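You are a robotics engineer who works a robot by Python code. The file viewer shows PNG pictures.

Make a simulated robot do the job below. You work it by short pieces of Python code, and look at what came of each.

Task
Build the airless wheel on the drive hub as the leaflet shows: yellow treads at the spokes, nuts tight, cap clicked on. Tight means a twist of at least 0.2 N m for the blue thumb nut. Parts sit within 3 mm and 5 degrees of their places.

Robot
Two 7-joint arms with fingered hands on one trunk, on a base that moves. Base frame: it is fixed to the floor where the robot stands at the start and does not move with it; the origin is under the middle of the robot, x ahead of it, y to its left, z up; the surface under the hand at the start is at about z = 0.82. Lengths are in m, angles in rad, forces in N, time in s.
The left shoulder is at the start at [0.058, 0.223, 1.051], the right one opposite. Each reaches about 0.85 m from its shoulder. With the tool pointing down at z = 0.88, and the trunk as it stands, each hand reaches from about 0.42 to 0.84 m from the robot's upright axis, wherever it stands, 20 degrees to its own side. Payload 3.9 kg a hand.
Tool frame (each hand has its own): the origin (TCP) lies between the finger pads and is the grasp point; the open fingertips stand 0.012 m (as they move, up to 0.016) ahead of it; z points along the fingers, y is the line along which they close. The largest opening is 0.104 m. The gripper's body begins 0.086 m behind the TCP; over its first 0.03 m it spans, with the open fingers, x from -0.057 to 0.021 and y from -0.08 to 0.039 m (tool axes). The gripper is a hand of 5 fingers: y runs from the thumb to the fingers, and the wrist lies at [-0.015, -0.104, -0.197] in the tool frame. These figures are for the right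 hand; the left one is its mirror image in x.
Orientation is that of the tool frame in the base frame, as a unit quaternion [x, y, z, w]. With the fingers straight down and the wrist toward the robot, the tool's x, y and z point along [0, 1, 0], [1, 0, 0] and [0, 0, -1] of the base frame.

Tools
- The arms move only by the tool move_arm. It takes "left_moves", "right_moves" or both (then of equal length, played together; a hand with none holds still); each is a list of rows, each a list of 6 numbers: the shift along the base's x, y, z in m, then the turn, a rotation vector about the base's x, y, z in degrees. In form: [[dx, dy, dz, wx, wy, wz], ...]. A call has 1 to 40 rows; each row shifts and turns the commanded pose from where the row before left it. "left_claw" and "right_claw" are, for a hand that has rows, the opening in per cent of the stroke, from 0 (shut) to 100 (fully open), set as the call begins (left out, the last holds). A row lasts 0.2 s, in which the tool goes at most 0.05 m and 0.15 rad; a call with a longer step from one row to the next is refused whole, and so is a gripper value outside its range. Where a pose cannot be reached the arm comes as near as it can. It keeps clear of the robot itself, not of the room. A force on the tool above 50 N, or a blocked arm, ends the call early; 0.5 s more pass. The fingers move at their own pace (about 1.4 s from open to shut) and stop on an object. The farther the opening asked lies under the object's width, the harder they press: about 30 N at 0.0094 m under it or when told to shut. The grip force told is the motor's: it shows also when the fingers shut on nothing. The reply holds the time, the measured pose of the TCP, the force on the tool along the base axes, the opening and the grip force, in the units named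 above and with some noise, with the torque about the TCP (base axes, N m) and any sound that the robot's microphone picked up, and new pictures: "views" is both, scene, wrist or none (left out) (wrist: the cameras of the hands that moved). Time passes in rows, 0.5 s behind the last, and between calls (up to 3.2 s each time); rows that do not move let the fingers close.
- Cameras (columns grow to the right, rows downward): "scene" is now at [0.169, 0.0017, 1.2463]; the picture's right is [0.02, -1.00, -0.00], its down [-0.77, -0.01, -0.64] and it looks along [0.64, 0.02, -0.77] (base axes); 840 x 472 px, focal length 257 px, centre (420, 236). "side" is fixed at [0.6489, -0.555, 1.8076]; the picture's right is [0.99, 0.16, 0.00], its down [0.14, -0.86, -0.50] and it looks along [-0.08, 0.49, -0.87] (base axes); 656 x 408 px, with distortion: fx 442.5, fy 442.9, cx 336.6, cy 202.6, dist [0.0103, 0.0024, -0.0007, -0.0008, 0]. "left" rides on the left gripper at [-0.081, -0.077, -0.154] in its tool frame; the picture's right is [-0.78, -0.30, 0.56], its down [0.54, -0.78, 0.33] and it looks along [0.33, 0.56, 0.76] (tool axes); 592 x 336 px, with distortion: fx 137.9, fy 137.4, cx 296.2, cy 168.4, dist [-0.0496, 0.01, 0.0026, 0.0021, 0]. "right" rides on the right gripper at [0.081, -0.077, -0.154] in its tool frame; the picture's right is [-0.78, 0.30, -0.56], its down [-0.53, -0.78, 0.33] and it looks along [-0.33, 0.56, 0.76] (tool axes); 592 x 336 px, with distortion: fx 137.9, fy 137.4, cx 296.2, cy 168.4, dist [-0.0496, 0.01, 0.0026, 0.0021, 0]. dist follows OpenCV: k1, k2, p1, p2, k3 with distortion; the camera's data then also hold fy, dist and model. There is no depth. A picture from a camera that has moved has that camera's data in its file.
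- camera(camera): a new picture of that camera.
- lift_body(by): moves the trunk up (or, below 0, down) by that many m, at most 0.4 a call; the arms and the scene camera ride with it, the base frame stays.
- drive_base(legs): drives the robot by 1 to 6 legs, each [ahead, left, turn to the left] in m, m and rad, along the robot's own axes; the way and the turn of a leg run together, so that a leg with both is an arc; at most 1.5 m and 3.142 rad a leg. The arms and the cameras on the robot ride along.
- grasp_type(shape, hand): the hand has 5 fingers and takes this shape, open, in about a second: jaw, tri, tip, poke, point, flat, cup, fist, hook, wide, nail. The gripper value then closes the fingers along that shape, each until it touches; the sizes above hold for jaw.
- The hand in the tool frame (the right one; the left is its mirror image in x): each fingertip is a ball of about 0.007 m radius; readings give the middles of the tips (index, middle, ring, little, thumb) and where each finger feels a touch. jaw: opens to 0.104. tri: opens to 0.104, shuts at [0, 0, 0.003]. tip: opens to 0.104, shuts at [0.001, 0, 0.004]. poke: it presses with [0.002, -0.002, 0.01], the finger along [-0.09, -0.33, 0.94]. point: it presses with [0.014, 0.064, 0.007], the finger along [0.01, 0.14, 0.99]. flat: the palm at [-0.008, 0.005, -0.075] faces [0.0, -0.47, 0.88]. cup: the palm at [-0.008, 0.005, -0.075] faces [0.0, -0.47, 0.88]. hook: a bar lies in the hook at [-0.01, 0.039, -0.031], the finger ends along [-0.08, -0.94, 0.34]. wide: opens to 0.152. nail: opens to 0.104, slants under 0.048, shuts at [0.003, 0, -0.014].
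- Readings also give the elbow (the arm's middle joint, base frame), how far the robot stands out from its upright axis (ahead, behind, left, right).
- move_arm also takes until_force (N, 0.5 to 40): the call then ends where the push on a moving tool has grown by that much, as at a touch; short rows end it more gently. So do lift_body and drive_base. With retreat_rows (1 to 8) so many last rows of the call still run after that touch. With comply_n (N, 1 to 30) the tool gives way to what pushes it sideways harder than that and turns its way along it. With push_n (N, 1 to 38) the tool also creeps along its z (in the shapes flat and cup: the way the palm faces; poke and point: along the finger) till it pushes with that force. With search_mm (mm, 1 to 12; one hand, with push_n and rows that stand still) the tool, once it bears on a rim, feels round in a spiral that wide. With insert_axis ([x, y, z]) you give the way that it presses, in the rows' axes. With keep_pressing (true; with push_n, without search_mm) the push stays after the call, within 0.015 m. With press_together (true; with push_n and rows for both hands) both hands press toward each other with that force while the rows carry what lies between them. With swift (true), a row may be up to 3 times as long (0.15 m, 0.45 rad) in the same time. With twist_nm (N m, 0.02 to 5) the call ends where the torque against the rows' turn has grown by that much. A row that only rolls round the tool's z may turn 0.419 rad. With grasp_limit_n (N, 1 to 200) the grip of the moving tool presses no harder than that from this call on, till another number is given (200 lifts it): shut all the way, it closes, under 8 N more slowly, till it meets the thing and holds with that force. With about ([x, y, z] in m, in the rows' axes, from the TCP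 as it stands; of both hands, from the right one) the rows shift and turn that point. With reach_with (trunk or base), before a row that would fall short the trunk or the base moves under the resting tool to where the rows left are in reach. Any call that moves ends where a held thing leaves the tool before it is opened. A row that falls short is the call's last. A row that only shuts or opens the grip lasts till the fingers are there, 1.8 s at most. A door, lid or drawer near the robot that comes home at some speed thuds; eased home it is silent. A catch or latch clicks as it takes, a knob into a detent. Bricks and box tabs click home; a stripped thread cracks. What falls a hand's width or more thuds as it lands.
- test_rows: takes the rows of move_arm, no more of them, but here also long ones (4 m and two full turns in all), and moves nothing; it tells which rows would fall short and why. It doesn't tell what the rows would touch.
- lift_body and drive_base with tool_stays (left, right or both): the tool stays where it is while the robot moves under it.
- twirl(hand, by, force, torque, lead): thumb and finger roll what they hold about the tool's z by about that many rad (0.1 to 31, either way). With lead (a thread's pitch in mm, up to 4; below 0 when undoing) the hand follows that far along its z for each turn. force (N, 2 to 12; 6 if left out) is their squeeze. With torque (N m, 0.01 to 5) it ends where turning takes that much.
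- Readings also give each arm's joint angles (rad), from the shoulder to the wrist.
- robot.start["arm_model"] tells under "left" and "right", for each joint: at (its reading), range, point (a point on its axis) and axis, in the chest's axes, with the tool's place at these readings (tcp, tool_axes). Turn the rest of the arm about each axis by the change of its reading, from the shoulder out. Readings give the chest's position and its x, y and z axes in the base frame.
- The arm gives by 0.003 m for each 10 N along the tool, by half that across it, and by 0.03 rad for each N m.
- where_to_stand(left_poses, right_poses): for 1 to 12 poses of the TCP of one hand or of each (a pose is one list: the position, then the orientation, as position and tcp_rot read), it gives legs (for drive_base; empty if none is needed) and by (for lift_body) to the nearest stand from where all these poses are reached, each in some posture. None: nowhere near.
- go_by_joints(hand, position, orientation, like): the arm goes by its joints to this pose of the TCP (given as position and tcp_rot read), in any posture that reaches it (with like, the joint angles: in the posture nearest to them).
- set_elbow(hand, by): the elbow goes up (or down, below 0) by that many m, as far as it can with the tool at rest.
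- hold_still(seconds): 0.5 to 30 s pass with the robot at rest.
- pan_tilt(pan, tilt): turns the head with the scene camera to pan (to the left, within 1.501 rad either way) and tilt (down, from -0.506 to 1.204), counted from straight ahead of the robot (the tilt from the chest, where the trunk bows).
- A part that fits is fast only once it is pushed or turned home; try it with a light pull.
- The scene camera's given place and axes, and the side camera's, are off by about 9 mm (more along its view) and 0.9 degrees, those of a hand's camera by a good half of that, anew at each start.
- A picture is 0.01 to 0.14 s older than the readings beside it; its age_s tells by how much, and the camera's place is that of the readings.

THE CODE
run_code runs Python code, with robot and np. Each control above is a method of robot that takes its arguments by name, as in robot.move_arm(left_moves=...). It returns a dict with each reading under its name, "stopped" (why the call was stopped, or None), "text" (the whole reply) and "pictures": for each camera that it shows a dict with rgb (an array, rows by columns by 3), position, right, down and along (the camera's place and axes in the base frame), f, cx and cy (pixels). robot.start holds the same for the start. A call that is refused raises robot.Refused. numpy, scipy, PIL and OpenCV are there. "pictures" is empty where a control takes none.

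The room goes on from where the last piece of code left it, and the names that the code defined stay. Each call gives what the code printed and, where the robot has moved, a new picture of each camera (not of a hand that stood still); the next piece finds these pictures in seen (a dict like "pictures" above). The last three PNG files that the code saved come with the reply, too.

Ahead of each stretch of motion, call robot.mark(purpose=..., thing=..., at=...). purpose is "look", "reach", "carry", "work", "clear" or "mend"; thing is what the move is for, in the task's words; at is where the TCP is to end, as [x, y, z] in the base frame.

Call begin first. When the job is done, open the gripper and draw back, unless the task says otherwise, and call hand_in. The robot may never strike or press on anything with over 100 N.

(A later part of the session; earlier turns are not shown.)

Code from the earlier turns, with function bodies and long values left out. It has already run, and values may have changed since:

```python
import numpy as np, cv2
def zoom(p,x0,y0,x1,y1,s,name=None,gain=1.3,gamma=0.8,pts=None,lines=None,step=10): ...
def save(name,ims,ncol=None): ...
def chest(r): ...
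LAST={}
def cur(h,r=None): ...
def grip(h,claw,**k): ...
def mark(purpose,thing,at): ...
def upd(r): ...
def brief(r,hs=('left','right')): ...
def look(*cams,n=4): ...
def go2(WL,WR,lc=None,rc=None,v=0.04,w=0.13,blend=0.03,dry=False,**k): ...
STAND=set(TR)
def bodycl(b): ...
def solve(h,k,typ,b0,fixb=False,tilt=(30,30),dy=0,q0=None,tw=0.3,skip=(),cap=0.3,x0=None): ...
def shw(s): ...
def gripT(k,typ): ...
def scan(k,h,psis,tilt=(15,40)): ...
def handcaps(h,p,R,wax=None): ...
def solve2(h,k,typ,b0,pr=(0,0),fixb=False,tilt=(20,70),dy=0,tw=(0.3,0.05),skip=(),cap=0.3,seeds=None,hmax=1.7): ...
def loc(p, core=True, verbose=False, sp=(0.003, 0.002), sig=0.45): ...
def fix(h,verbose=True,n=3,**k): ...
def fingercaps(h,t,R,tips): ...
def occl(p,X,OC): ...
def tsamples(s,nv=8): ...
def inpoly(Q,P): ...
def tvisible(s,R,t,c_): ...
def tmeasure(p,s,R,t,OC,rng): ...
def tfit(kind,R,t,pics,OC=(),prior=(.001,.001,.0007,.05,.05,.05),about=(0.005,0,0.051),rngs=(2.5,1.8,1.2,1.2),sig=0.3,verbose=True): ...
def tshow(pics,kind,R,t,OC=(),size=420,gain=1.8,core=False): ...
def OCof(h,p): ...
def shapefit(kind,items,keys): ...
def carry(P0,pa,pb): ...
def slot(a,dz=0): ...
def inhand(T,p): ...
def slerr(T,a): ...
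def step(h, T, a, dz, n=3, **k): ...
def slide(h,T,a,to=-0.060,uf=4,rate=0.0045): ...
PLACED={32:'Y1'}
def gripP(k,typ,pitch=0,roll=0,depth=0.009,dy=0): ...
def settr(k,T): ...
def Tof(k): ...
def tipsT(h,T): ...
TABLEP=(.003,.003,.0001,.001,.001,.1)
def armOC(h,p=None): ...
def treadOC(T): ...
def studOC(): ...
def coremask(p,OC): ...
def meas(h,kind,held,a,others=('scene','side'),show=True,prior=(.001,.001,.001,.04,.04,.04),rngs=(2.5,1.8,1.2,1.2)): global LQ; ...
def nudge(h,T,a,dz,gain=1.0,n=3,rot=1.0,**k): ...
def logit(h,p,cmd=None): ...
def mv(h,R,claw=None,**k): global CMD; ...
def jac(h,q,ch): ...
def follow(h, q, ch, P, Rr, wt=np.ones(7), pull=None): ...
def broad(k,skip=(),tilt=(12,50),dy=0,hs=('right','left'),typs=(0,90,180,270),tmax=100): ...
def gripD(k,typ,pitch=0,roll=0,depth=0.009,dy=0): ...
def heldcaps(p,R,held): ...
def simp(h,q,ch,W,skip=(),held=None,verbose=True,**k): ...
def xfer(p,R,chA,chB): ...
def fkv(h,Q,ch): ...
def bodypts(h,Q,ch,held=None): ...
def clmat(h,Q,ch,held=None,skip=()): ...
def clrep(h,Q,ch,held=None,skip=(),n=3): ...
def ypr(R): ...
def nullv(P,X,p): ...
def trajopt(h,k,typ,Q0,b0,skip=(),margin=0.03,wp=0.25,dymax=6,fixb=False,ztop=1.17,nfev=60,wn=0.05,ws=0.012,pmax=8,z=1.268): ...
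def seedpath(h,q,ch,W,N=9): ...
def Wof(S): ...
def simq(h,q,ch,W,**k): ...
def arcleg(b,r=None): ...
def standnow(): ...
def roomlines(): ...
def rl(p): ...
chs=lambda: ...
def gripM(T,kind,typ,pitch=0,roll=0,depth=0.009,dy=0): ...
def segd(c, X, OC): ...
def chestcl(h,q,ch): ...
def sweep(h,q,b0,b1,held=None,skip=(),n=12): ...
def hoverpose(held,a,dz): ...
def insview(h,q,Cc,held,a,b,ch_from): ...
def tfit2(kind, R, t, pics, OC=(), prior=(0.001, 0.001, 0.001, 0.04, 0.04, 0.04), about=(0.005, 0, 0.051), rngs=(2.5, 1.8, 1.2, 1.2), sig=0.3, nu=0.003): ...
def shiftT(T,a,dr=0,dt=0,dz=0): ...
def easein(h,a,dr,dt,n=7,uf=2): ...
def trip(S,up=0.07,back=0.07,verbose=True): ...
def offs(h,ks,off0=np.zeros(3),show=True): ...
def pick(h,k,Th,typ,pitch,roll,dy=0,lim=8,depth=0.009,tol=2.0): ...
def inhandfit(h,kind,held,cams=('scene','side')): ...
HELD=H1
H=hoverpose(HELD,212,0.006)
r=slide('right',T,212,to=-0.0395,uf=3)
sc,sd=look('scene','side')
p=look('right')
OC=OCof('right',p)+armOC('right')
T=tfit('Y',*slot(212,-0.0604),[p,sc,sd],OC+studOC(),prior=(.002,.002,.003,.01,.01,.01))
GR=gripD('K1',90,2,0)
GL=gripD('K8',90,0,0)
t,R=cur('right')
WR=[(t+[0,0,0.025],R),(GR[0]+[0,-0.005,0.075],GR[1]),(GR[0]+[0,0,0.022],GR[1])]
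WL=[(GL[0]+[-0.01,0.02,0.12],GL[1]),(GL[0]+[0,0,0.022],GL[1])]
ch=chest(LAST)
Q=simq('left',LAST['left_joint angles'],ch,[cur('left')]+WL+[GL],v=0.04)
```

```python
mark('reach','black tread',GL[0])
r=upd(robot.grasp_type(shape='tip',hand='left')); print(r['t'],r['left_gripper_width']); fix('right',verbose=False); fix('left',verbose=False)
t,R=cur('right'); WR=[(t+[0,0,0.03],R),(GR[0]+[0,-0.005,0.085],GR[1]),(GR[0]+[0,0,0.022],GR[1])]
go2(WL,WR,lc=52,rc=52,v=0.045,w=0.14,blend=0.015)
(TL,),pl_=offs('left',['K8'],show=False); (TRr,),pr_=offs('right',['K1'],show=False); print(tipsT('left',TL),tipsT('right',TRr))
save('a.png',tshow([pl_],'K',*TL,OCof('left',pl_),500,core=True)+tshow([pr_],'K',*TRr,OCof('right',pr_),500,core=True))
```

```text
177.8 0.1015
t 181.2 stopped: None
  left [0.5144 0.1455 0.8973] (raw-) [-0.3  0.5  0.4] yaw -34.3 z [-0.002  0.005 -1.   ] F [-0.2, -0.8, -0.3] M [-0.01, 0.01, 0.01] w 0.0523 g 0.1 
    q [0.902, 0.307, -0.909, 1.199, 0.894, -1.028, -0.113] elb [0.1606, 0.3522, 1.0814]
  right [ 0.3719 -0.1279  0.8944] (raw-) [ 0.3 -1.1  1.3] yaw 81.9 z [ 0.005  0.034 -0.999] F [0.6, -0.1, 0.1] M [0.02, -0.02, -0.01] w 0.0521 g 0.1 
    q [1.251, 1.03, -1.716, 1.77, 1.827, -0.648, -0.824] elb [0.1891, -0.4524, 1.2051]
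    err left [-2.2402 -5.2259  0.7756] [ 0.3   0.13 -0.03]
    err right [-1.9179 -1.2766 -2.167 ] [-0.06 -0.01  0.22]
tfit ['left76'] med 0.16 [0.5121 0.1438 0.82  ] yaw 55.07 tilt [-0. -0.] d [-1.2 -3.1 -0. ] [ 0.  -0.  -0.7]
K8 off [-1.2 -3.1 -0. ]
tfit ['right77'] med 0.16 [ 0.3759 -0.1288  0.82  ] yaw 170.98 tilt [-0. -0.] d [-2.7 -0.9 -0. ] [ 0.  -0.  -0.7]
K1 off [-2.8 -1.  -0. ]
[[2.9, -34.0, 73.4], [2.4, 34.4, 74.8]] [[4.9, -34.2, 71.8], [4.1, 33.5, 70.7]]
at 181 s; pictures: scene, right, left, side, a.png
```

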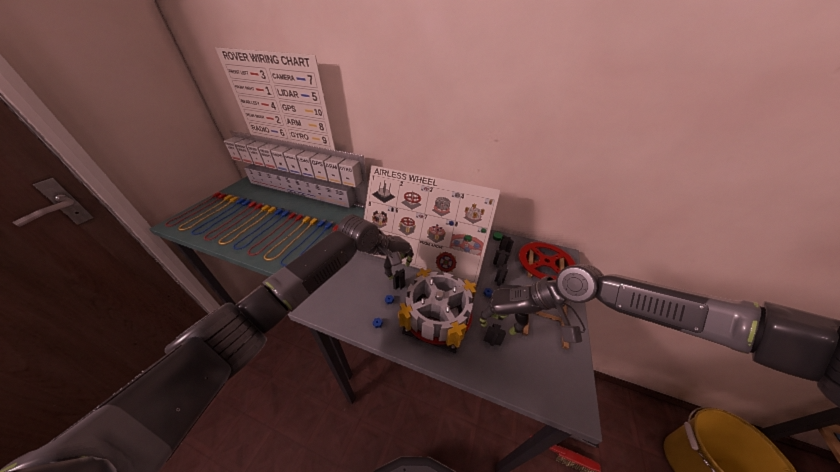

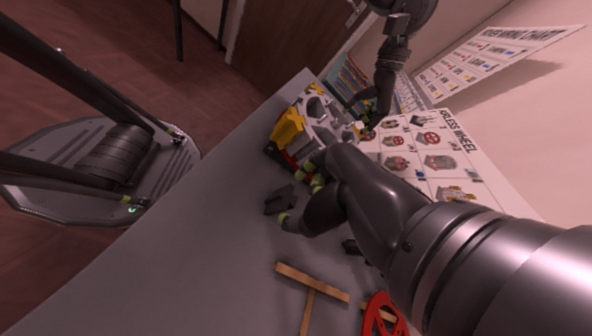

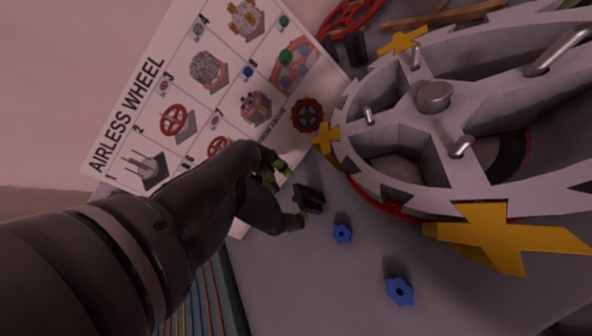

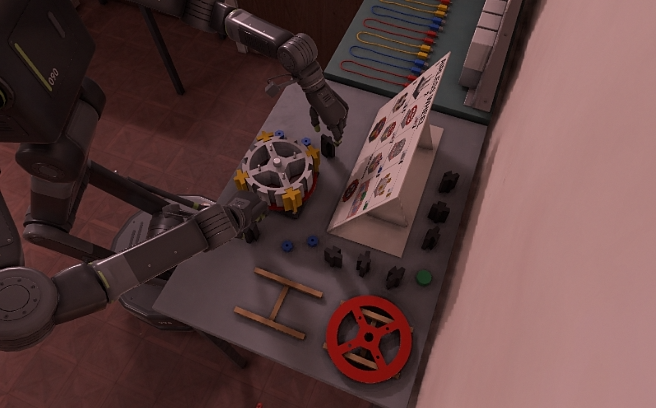

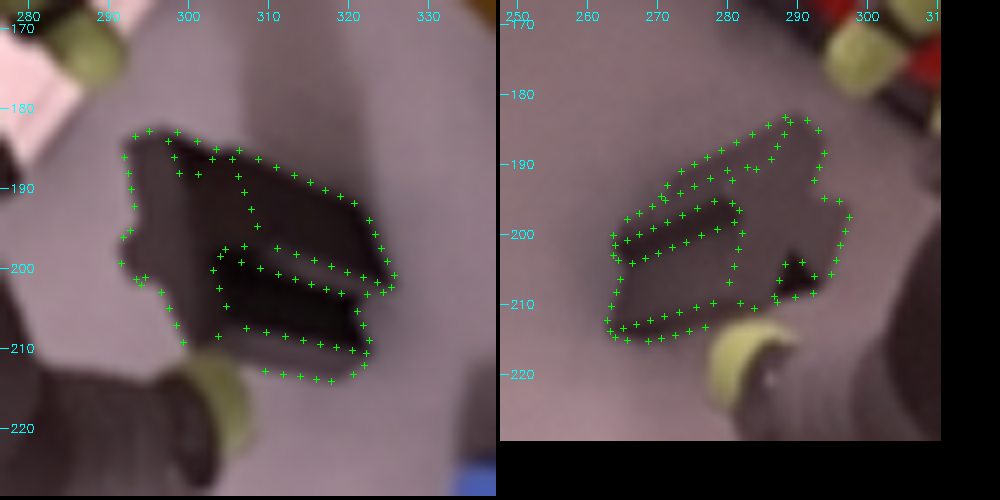

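```python
GL=gripM(TL,'K',90,0,0); GR=gripM(TRr,'K',90,1,0)
mark('reach','black tread',GL[0]); go2([GL],[GR],v=0.008,w=0.04)
def tipcheck(h,kind,Th):
    p=look(h,n=4); T2=tfit(kind,*Th,[p],OCof(h,p),prior=TABLEP); tp=np.array(tipsT(h,T2)); print(h,tp.tolist(),tp.mean(0).round(1)); return T2,tp.mean(0)
TL,mL=tipcheck('left','K',TL); TRr,mR=tipcheck('right','K',TRr); HD={}
if all(abs(m_[0]-5)<2 and abs(m_[1])<2.5 and m_[2]<54 for m_ in(mL,mR)):
    r=upd(robot.move_arm(left_moves=[[0]*6],right_moves=[[0]*6],left_claw=0,right_claw=0,grasp_limit_n=8)); brief(r); ims=[]
    for h,T_ in(('left',TL),('right',TRr)):
        p=look(h,n=4); OC=OCof(h,p); T2=tfit('K',*T_,[p],OC,prior=(.002,.002,.0003,.02,.02,.1)); print(tipsT(h,T2)); HD[h]=inhand(T2,p); ims+=tshow([p],'K',*T2,OC,500,core=True)
    save('a.png',ims)
```

```text
t 182.5 stopped: None
  left [0.5173 0.1497 0.8727] (raw-) [0.4 0.5 0.2] yaw -35.0 z [ 0.004 -0.001 -1.   ] F [1.0, -0.1, 0.4] M [-0.02, -0.02, 0.01] w 0.0523 g 0.2 
    q [0.88, 0.291, -0.909, 1.134, 0.908, -0.965, -0.176] elb [0.1605, 0.3453, 1.0724]
  right [ 0.3716 -0.1276  0.8758] (raw-) [ 0.6 -0.3  0.6] yaw 80.9 z [ 0.003  0.017 -1.   ] F [-0.2, 1.7, 0.1] M [0.01, -0.02, -0.02] w 0.0521 g 0.1 
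    q [1.222, 1.007, -1.73, 1.747, 1.785, -0.613, -0.796] elb [0.1917, -0.449, 1.1994]
    err left [ 1.7822  2.103  -1.7717] [-0.07 -0.2  -0.03]
    err right [ 0.4976 -0.1157  1.2647] [ 0.01  0.01 -0.03]
tfit ['left60'] med 0.19 [0.5115 0.145  0.82  ] yaw 54.85 tilt [-0.01 -0.  ] d [-0.7  1.2 -0. ] [ 0.  -0.  -0.2]
left [[7.0, -35.2, 49.2], [7.1, 33.2, 49.9]] [ 7.  -1.  49.6]
tfit ['right77'] med 0.16 [ 0.3763 -0.1292  0.82  ] yaw 170.99 tilt [-0.01 -0.  ] d [ 0.4 -0.4 -0. ] [ 0. -0.  0.]
right [[5.1, -34.7, 52.7], [5.4, 33.0, 52.7]] [ 5.2 -0.9 52.7]
at 183 s; pictures: scene, right, left, side
```

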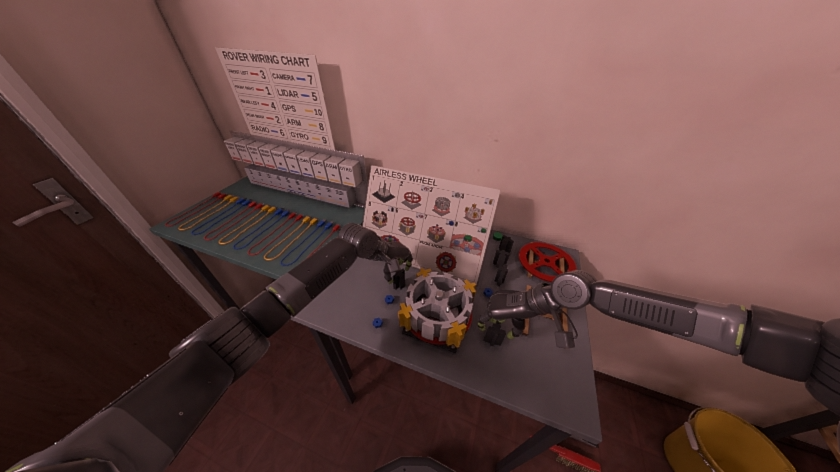

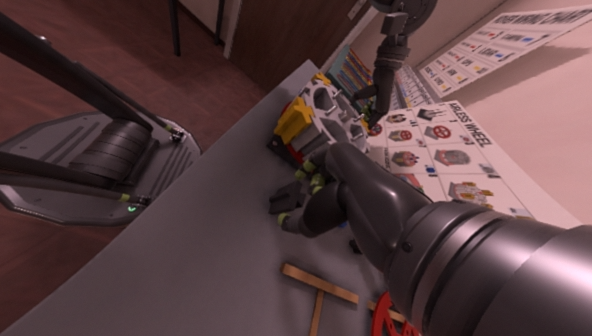

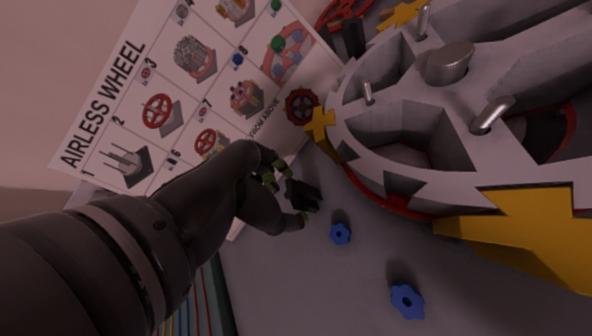

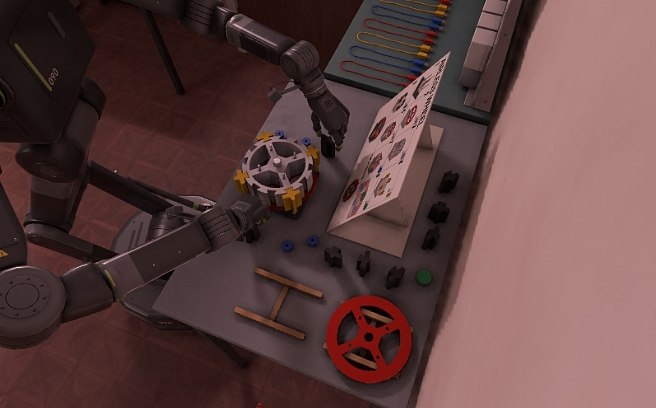

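```python
d=TL[0]@[-0.0014,0.0005,0.0008]
r=upd(robot.move_arm(left_moves=[list(np.r_[d,0,0,0])]+[[0]*6]*4,right_moves=[[0]*6]*5,left_claw=0,right_claw=0,grasp_limit_n=8)); brief(r); ims=[]
for h,T_ in(('left',TL),('right',TRr)):
    p=look(h,n=4); OC=OCof(h,p); T2=tfit('K',*T_,[p],OC,prior=(.002,.002,.0003,.02,.02,.1)); print(tipsT(h,T2)); HD[h]=inhand(T2,p); ims+=tshow([p],'K',*T2,OC,500,core=True)
save('a.png',ims)
```

```text
t 184.0 stopped: None
  left [0.516  0.1483 0.8751] (raw-) [-0.5 -0.  -0.3] yaw -34.9 z [ 0.006 -0.001 -1.   ] F [-0.1, 0.1, 0.7] M [0.02, -0.01, 0.0] w 0.0395 g 8.0 
    q [0.876, 0.295, -0.909, 1.145, 0.904, -0.969, -0.169] elb [0.1617, 0.3472, 1.0708]
  right [ 0.3715 -0.1276  0.8757] (raw-) [ 0.6 -0.3  0.6] yaw 80.9 z [ 0.003  0.017 -1.   ] F [0.5, -0.6, 0.0] M [-0.02, -0.03, 0.01] w 0.0398 g 7.7 
    q [1.222, 1.007, -1.731, 1.747, 1.785, -0.613, -0.796] elb [0.1917, -0.449, 1.1994]
  * left_mean force [0.04, -0.18, 0.02]
  * left_touch [[0.0006, 0.022, 0.0044], None, None, None, [0.0004, -0.0216, 0.0033]]
  * right_mean force [0.02, -0.19, -0.18]
  * right_touch [[0.0003, 0.0223, 0.004], None, None, None, [0.0014, -0.0222, 0.004]]
tfit ['left59'] med 0.18 [0.5138 0.1448 0.8199] yaw 54.21 tilt [-0.91 -0.6 ] d [ 1.6 -0.8  0. ] [ 0.6 -0.9 -0.6]
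[[6.1, -26.4, 51.3], [4.1, 27.0, 52.2]]
tfit ['right77'] med 0.16 [ 0.3753 -0.1279  0.82  ] yaw 170.39 tilt [ 0.66 -0.45] d [-0.4  0.9  0. ] [ 0.4  0.7 -0.6]
[[5.1, -27.2, 51.5], [4.0, 27.6, 52.0]]
at 184 s; pictures: scene, right, left, side, a.png
```

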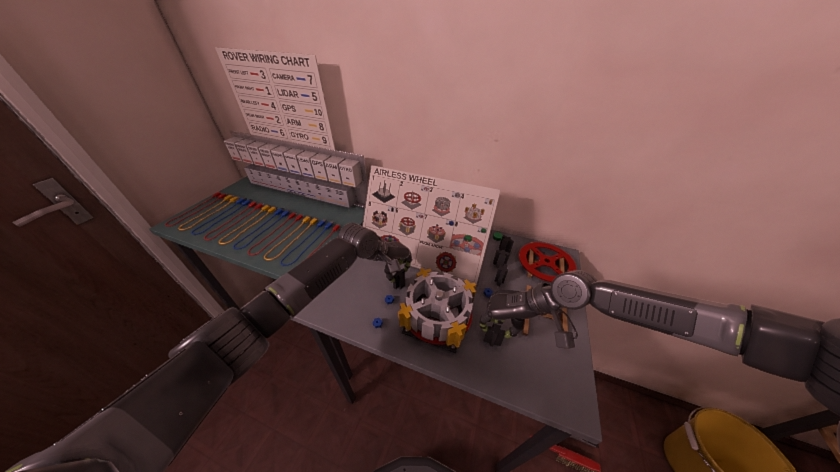

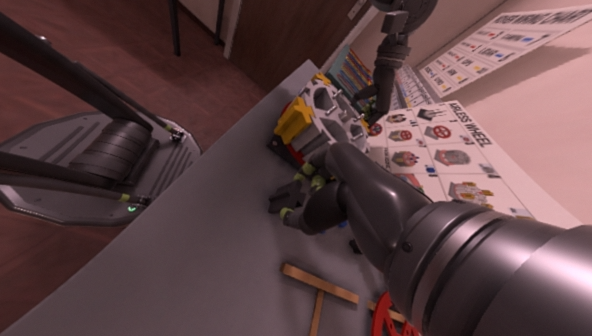

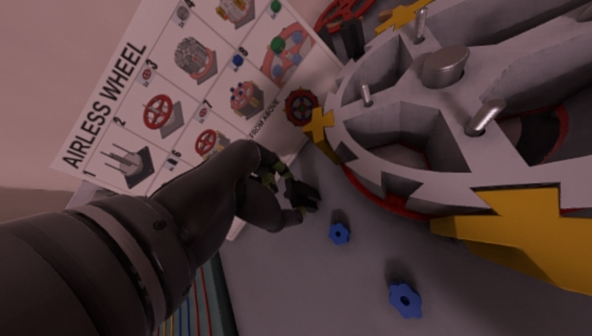

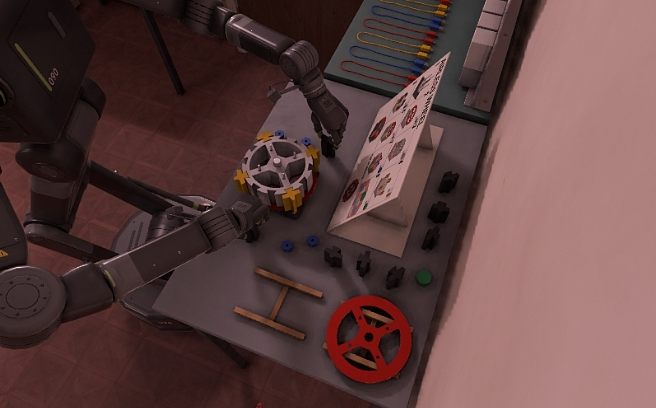

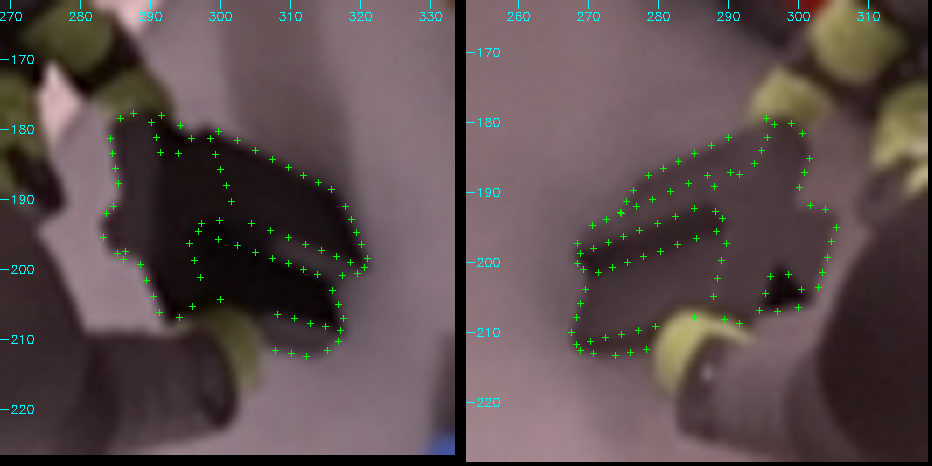

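```python
for h,T_ in(('left',TL),('right',TRr)):
    p=look(h,n=4); OC=OCof(h,p); T2=tfit('K',*T_,[p],OC,prior=TABLEP); print(tipsT(h,T2)); HD[h]=inhand(T2,p)
fix('left'); fix('right')
H=hoverpose(HD['left'],62,0.006); t,R=cur('left'); WL=[(t+[0,0,0.105],R),(np.r_[(H[0][:2]+t[:2])/2,H[0][2]+0.02],H[1]),(H[0]+[0,0,0.018],H[1]),H]
t,R=cur('right'); WR=[(t+[0,-0.005,0.125],R)]
Q=simq('left',LAST['left_joint angles'],chest(LAST),[cur('left')]+WL,v=0.03,blend=0.012); clrep('left',Q,chest(LAST),HD['left'],('K8',))
mark('carry','black tread',H[0]); STAND-={'K1','K8'}
go2(WL,WR,v=0.03,blend=0.012)
T,p=meas('left','K',HD['left'],62,others=('scene','side','right'))
```

```text
tfit ['left60'] med 0.19 [0.5132 0.1445 0.82  ] yaw 53.40 tilt [-0.01 -0.01] d [ 1.8 -0.6 -0. ] [ 0.  -0.  -1.5]
[[6.2, -26.3, 51.5], [3.5, 27.0, 52.0]]
tfit ['right72'] med 0.21 [ 0.3757 -0.1283  0.82  ] yaw 169.62 tilt [-0.   -0.01] d [-0.6  1.   0. ] [ 0.   0.  -1.4]
[[5.2, -27.2, 51.7], [3.4, 27.6, 51.9]]
loc left ['nA', 'nB', 'p2NL'] edges 149 med 0.45 [-1.1  1.7 -0.4 -2.1  1.7  1.3]
loc right ['sNR', 'p2NL'] edges 208 med 0.30 [-0.1 -0.2 -0.6  1.9 -0.1  0.8]
[0.472 0.26  0.874] ypr [-35.   0.   0.] [ 0.88  0.29 -0.91  1.12  0.91 -0.97 -0.18] [(31, 'wheel', 'held'), (36, 'wheel', 'thumb'), (40, 'wheel', 'palm1')]
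[0.472 0.26  0.886] ypr [-35.   0.   0.] [ 0.89  0.3  -0.9   1.15  0.91 -0.99 -0.17] [(31, 'wheel', 'held'), (37, 'wheel', 'thumb'), (45, 'wheel', 'thumb2')]
[0.472 0.26  0.909] ypr [-35.   0.   0.] [ 0.92  0.31 -0.9   1.19  0.92 -1.04 -0.14] [(31, 'wheel', 'held'), (41, 'wheel', 'thumb'), (45, 'wheel', 'thumb2')]
[0.472 0.26  0.937] ypr [-35.   0.   0.] [ 0.95  0.32 -0.89  1.24  0.93 -1.1  -0.11] [(31, 'wheel', 'held'), (46, 'wheel', 'thumb2'), (50, 'wheel', 'index2')]
[0.472 0.26  0.966] ypr [-35.   0.   0.] [ 0.99  0.33 -0.87  1.28  0.94 -1.16 -0.08] [(31, 'wheel', 'held'), (55, 'wheel', 'thumb2'), (59, 'wheel', 'index2')]
[0.464 0.25  0.989] ypr [-32.   0.   0.] [ 1.    0.35 -0.87  1.38  0.89 -1.22  0.05] [(21, 'wheel', 'held'), (60, 'wheel', 'thumb2'), (65, 'wheel', 'index2')]
[0.449 0.232 1.005] ypr [-27.   0.   0.] [ 0.99  0.35 -0.89  1.51  0.8  -1.3   0.24] [(13, 'wheel', 'held'), (64, 'wheel', 'thumb2'), (68, 'wheel', 'index2')]
[0.432 0.211 1.006] ypr [-26.   0.   0.] [ 0.97  0.35 -0.9   1.6   0.76 -1.34  0.33] [(9, 'wheel', 'held'), (63, 'wheel', 'thumb2'), (64, 'wheel', 'index2')]
[0.424 0.202 0.996] ypr [-26.   0.   0.] [ 0.94  0.35 -0.92  1.64  0.73 -1.34  0.36] [(-1, 'wheel', 'held'), (53, 'wheel', 'thumb2'), (54, 'wheel', 'index2')]
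[0.423 0.201 0.987] ypr [-26.   0.   0.] [ 0.93  0.35 -0.92  1.63  0.72 -1.32  0.36] [(-10, 'wheel', 'held'), (44, 'wheel', 'thumb2'), (46, 'wheel', 'index2')]
t 186.4 stopped: None
  left [0.4572 0.1018 0.9883] (raw-) [ 0.3  0.7 -0.2] yaw -25.9 z [ 0.002 -0.001 -1.   ] F [-0.5, -0.1, -0.1] M [-0.01, 0.0, 0.02] w 0.0393 g 7.8 
    q [0.929, 0.349, -0.923, 1.639, 0.716, -1.328, 0.368] elb [0.1622, 0.3663, 1.0891]
  right [ 0.3704 -0.1316  1.0014] (raw-) [ 0.4 -0.2  0.2] yaw 80.9 z [ 0.003  0.017 -1.   ] F [-0.4, 0.2, -0.7] M [-0.01, 0.0, 0.02] w 0.0392 g 8.2 
    q [1.478, 1.117, -1.677, 1.918, 1.848, -0.834, -0.644] elb [0.1763, -0.47, 1.2521]
  * left_touch [[0.0013, 0.0216, 0.0045], None, None, None, [0.0015, -0.0219, 0.0038]]
  * right_touch [[0.0006, 0.0218, 0.004], None, None, None, [0.0011, -0.0224, 0.0021]]
    err left [-0.0028 -2.3277  0.8814] [0.01 0.2  0.08]
    err right [-2.931   0.1751  0.2493] [ 0.03 -0.02 -0.03]
loc left ['nA', 'nB', 'nD', 'p2C', 'p2FR', 'p2NL'] edges 180 med 0.17 [-0.8 -2.   0.4 -1.3  0.8 -0.3]
 kept  rad -0.33 tan -0.45 z 7.7 | tilt-rad-axis 0.2 tilt-tan-axis -0.0 yaw 0.1
 hand  rad 1.56 tan -1.11 z 7.3 | tilt-rad-axis -0.4 tilt-tan-axis -2.3 yaw 0.7
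 all   rad 1.45 tan -0.90 z 7.9 | tilt-rad-axis -0.7 tilt-tan-axis -2.6 yaw 0.9
   scene rad 1.82 tan -1.60 z 7.9 | t 49
   side rad 1.57 tan -0.12 z 7.9 | t 72
   right rad 1.26 tan -0.97 z 7.9 | t 78
   left rad 1.48 tan -0.98 z 7.9 | t
at 186 s; pictures: scene, right, left, side, a.png
```

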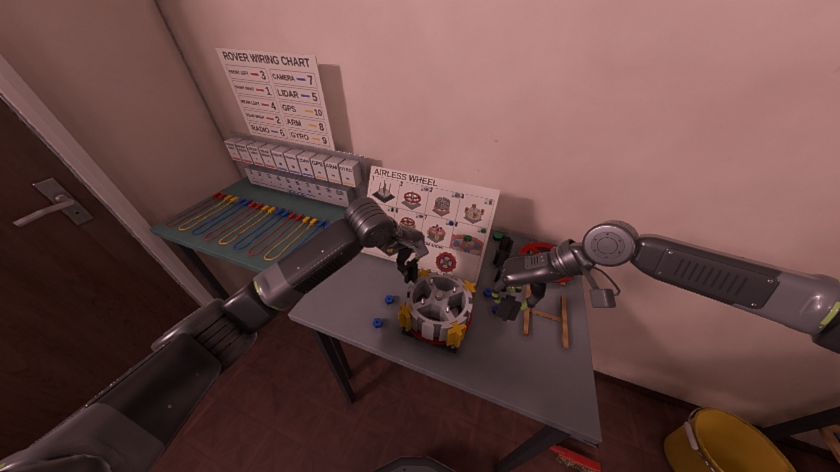

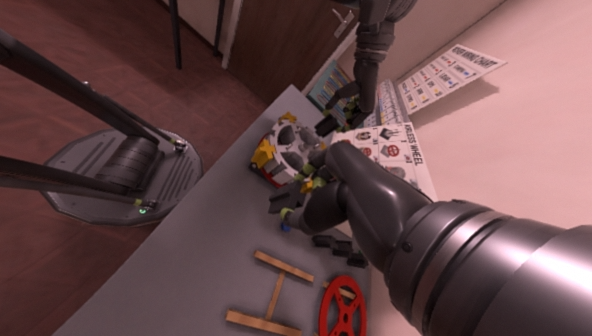

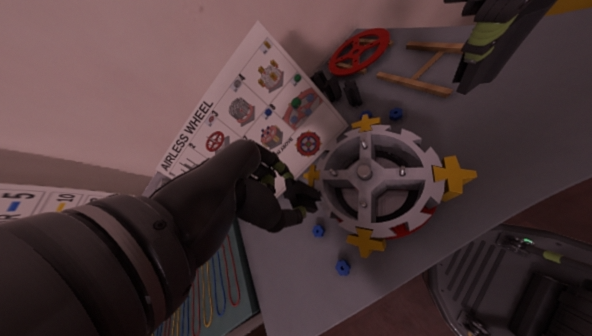

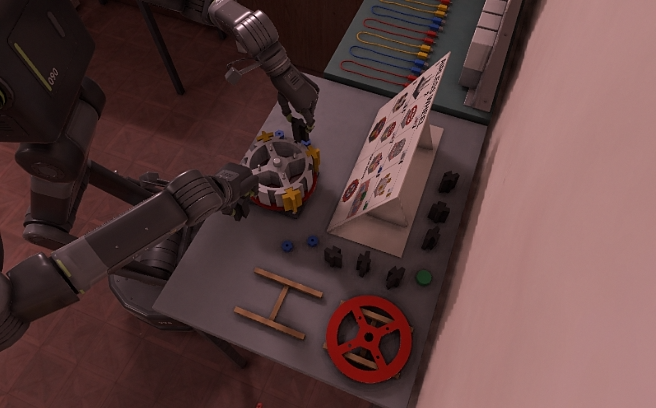

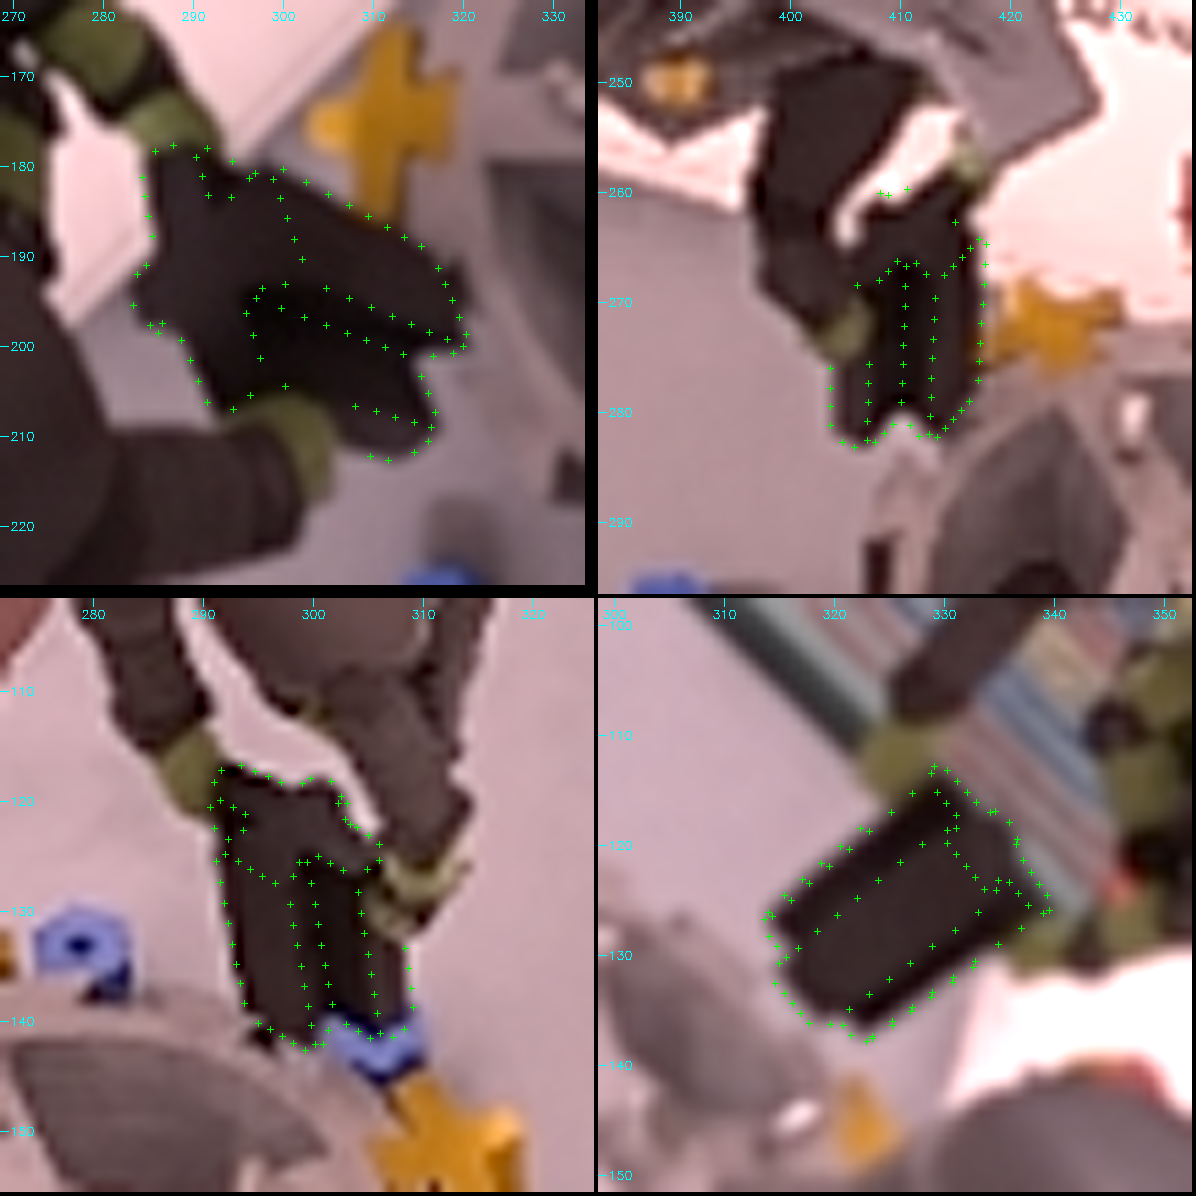

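```python
HD['left']=inhand(T,p)
nudge('left',shiftT(T,62,-0.2,0),62,0.0018,gain=0.8,rot=0)
T,p=meas('left','K',HD['left'],62,others=('scene','side','right'),show=False)
```

```text
t 187.3 stopped: None
  left [0.4552 0.1012 0.982 ] (raw-) [-0.2  1.5 -0.5] yaw -26.0 z [ 0.003 -0.001 -1.   ] F [0.2, -0.6, -0.4] M [0.03, 0.04, 0.03] w 0.0393 g 7.6 
    q [0.916, 0.353, -0.929, 1.641, 0.709, -1.318, 0.37] elb [0.1572, 0.3652, 1.0837]
  * left_touch [[0.0009, 0.0222, 0.0037], None, None, None, [0.0009, -0.0222, 0.0034]]
loc left ['nA', 'nB', 'nD', 'p2C', 'p2NL'] edges 181 med 0.20 [-2.3 -1.4  0.2 -2.   0.8  0.1]
 kept  rad 0.63 tan 0.39 z 1.5 | tilt-rad-axis -0.7 tilt-tan-axis -2.6 yaw 0.9
 hand  rad 0.25 tan 0.32 z 1.7 | tilt-rad-axis -0.8 tilt-tan-axis -2.2 yaw 0.7
 all   rad 0.02 tan 0.60 z 2.2 | tilt-rad-axis -0.6 tilt-tan-axis -2.2 yaw 1.0
   scene rad -0.24 tan 0.70 z 2.2 | t 49
   side rad 0.02 tan 0.63 z 2.2 | ti 71
   right rad 2.78 tan 0.72 z 2.2 | ti 79
   left rad -0.03 tan 0.63 z 2.2 | t
at 187 s; pictures: scene, left, side
```

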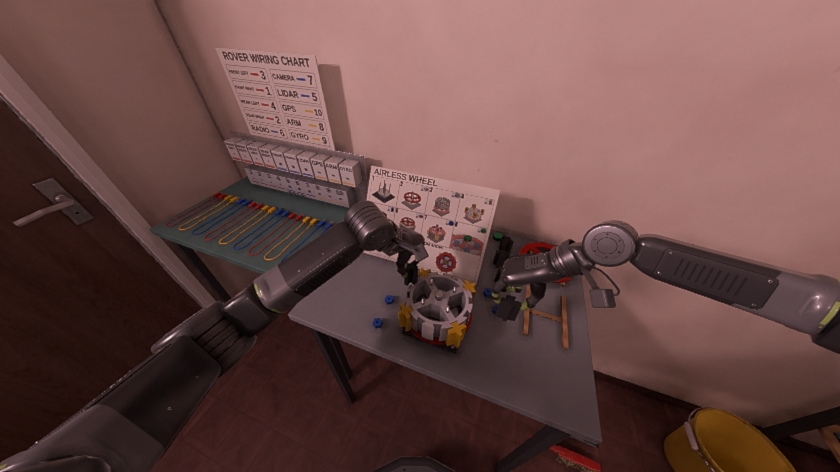

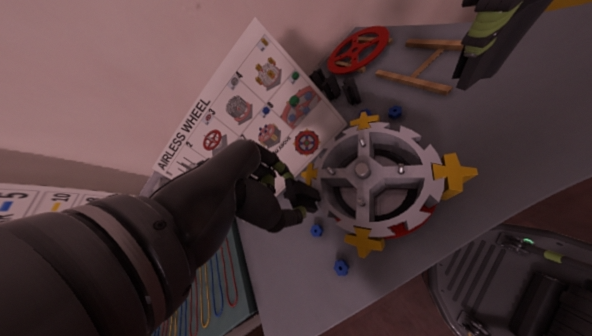

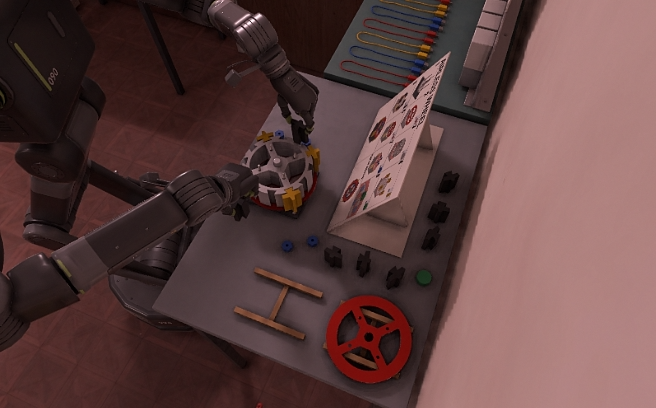

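```python
mark('work','black tread',H[0]-[0,0,0.046])
easein('left',62,0.2,-0.4,n=8,uf=2)
T,p=meas('left','K',HD['left'],62,others=('scene','side'))
```

```text
t 189.6 stopped: stopped in row 9 (left hand): the force on the tool changed by as much as was asked; the commanded pose now lies on the row's line, as far along as the tool got
  left [0.4554 0.1022 0.9769] (raw-) [ 0.1 -0.5 -0.2] yaw -25.9 z [ 0.003 -0.    -1.   ] F [-0.4, 0.0, -0.2] M [0.0, -0.05, -0.02] w 0.0393 g 8.0 
    q [0.906, 0.354, -0.93, 1.637, 0.7, -1.304, 0.367] elb [0.1586, 0.3656, 1.0855]
  * left_touch [[0.001, 0.0223, 0.0037], None, None, None, [0.0011, -0.0218, 0.0037]]
loc left ['nA', 'nB', 'nD', 'p2C', 'p2FR', 'p2NL'] edges 185 med 0.21 [-1.3 -0.7  0.4 -1.1  0.8  0.3]
 kept  rad 0.74 tan 0.69 z -4.3 | tilt-rad-axis -0.7 tilt-tan-axis -2.6 yaw 0.9
 hand  rad 1.04 tan 0.10 z -4.1 | tilt-rad-axis -1.2 tilt-tan-axis -2.8 yaw 1.1
 all   rad 0.94 tan 0.19 z -3.7 | tilt-rad-axis -1.4 tilt-tan-axis -2.9 yaw 1.1
   scene rad 1.60 tan -0.69 z -3.7 |  40
   side rad 1.03 tan 0.51 z -3.7 | t 72
   left rad 0.90 tan 0.19 z -3.7 | t
at 190 s; pictures: scene, left, side, a.png
```

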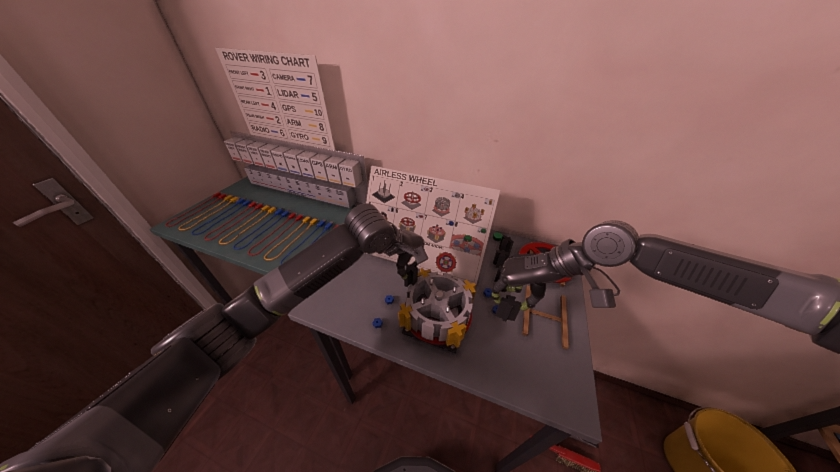

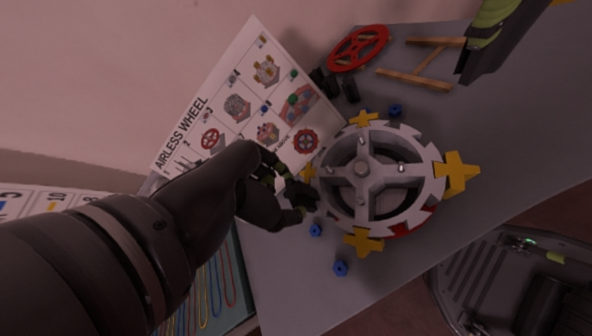

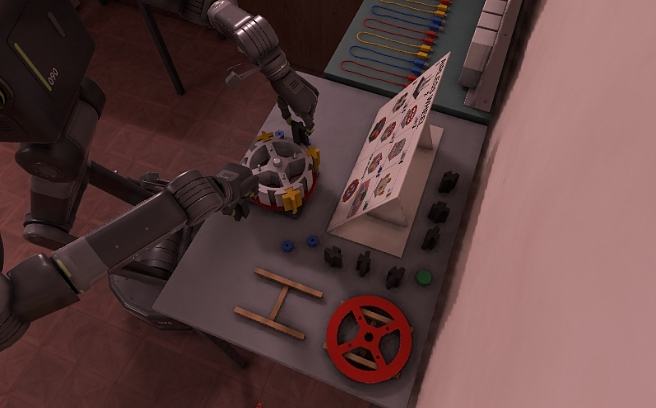

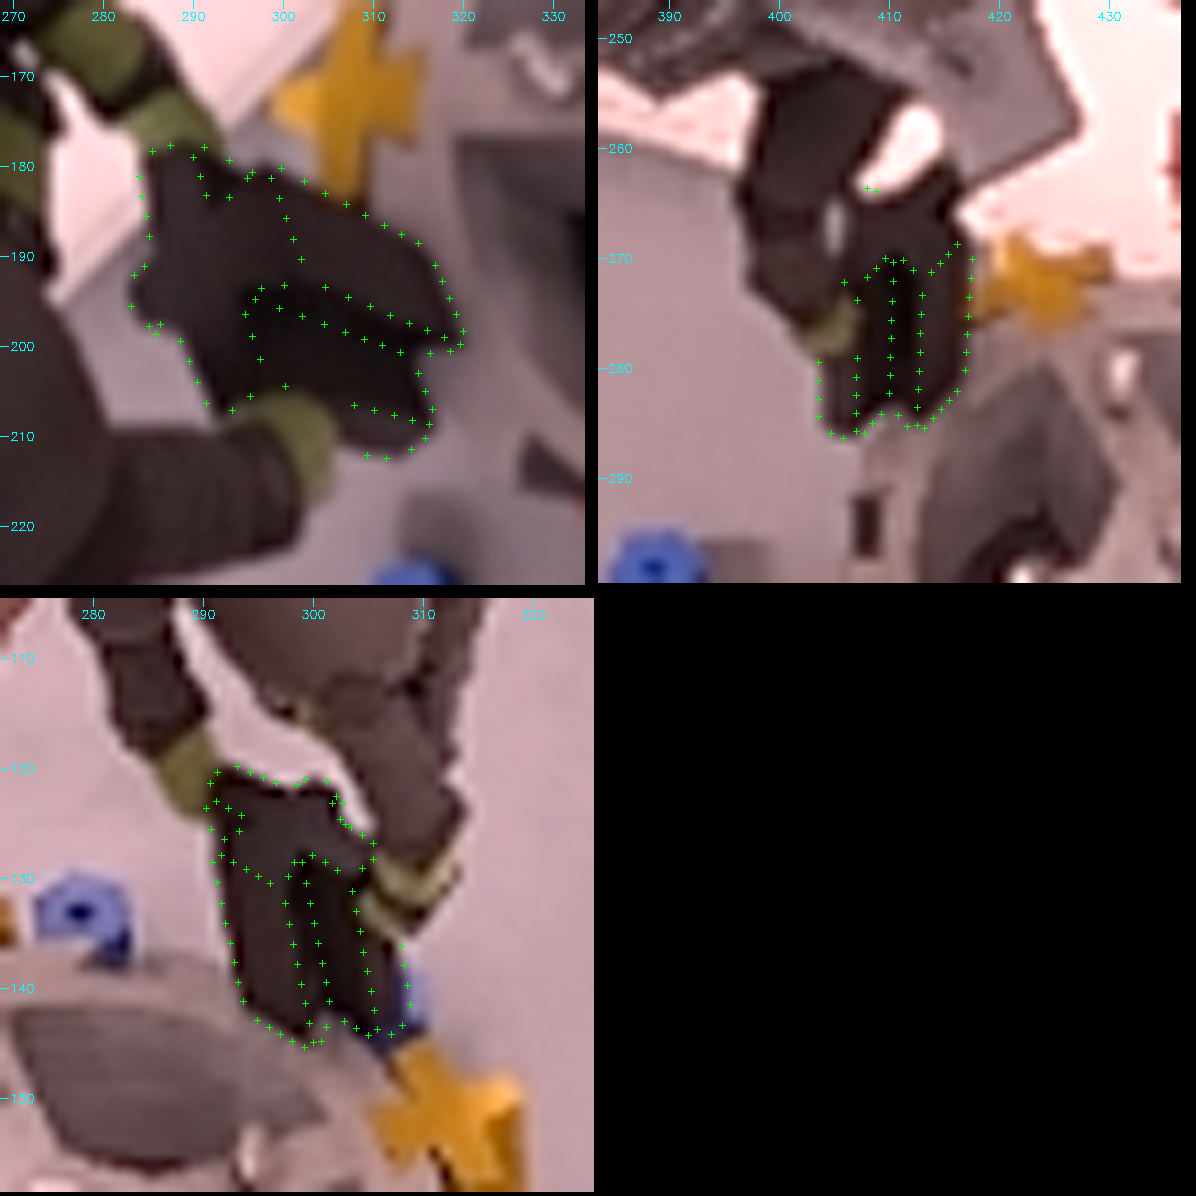

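```python
def slide2(h,T,a,to=-0.040,uf=4,rate=0.0045,pre=(0,0)):
    Rs,ts=slot(a,to); top=T[1]+T[0]@[0.005,0,0.05]; d=ts+Rs@[0.0053,0,0.05]-top; p_=Rs@[pre[0]/1000,pre[1]/1000,0]
    R_=[np.r_[p_[:2]/2,-0.002,0,0,0]]*2; d=d-p_+[0,0,0.004]
    n=int(np.ceil((abs(d[2])-0.002)/rate)); R_+=[np.r_[d[:2]/n,(d[2]+0.002)/n,0,0,0]]*n+[[0,0,-0.002,0,0,0]]
    return mv(h,R_,until_force=uf)
r=slide2('left',T,62,-0.041,pre=(-0.4,0))
p=look('left',n=4); t,R=p['tcp']; print(slerr((R@HD['left'][0],t+R@HD['left'][1]),62)[0])
```

```text
t 192.1 stopped: None
  left [0.4567 0.103  0.9388] (raw-) [ 0.4  0.8 -1.1] yaw -25.9 z [ 0.003 -0.    -1.   ] F [0.1, -0.4, -0.9] M [0.01, -0.03, -0.03] w 0.035 g 7.8 
    q [0.852, 0.351, -0.951, 1.585, 0.663, -1.22, 0.344] elb [0.1483, 0.3642, 1.0732]
  * left_touch [[0.0002, 0.0207, 0.0044], None, None, None, [-0.0006, -0.0211, 0.0025]]
rad 0.42 tan -0.37 z -42.5 | tilt-rad-axis -0.7 tilt-tan-axis -2.5 yaw 0.9
at 192 s; pictures: scene, right, left, side
```

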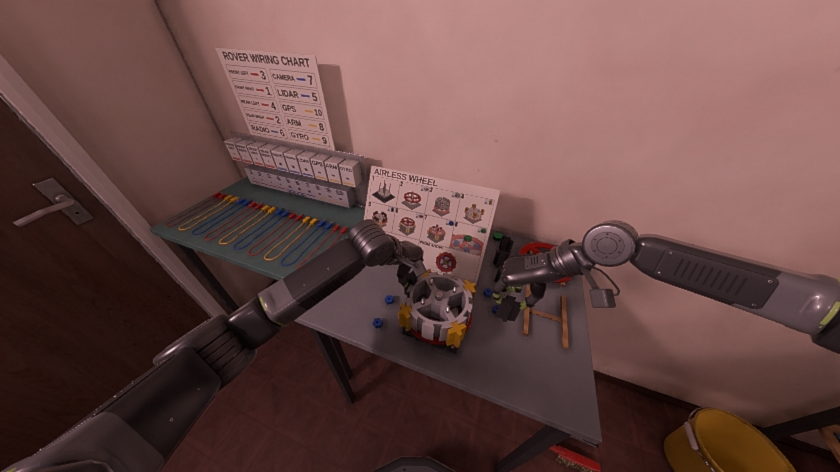

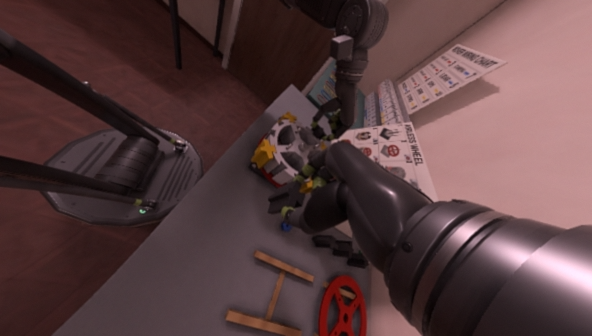

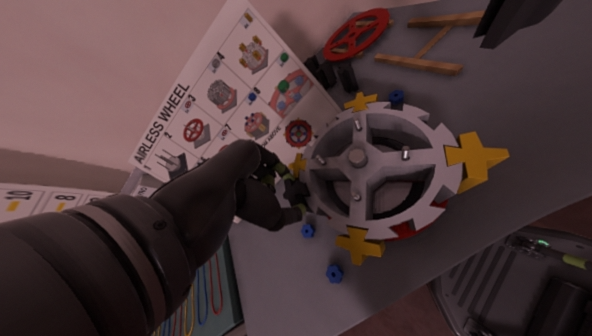

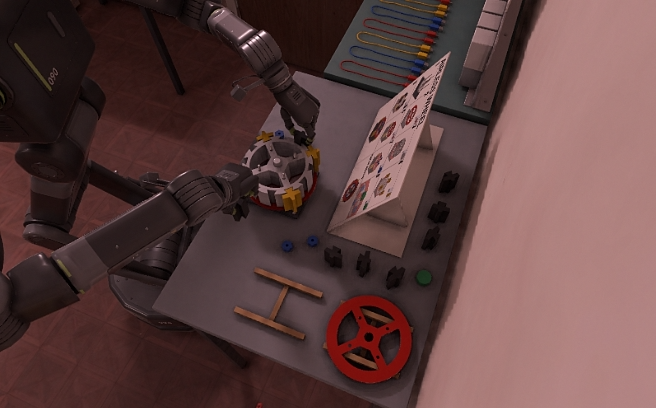

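```python
T,p=meas('left','K',HD['left'],62,others=('scene','side'),prior=(.002,.002,.003,.04,.04,.04),rngs=(3.5,2.5,1.8,1.2)); print(tipsT('left',T),LAST['left_fingertips'])
save('b.png',[zoom(p,250,140,360,250,8,gain=2.2)])
```

```text
loc left ['nA', 'nB', 'nD', 'p2C', 'p2NR'] edges 163 med 0.23 [-1.3  0.4  0.7 -2.4  1.   0.8]
 kept  rad 3.13 tan -0.39 z -42.2 | tilt-rad-axis -0.6 tilt-tan-axis -2.6 yaw 0.9
 hand  rad 3.72 tan -1.40 z -42.1 | tilt-rad-axis -1.8 tilt-tan-axis -1.9 yaw 0.6
 all   rad 2.76 tan -1.12 z -42.1 | tilt-rad-axis -1.4 tilt-tan-axis -0.7 yaw 0.5
   scene rad 2.01 tan -1.18 z -42.1 | 34
   side rad 2.74 tan -1.21 z -42.1 | 63
   left rad 2.80 tan -1.00 z -42.1 |
[[4.6, -23.1, 50.1], [3.4, 23.1, 52.8]] [[0.0001, 0.0227, 0.0041], [0.0084, -0.0032, -0.0576], [0.0259, -0.0036, -0.0657], [0.0359, -0.0047, -0.0707], [-0.0002, -0.0236, 0.0025]]
at 192 s; pictures: a.png, b.png
```

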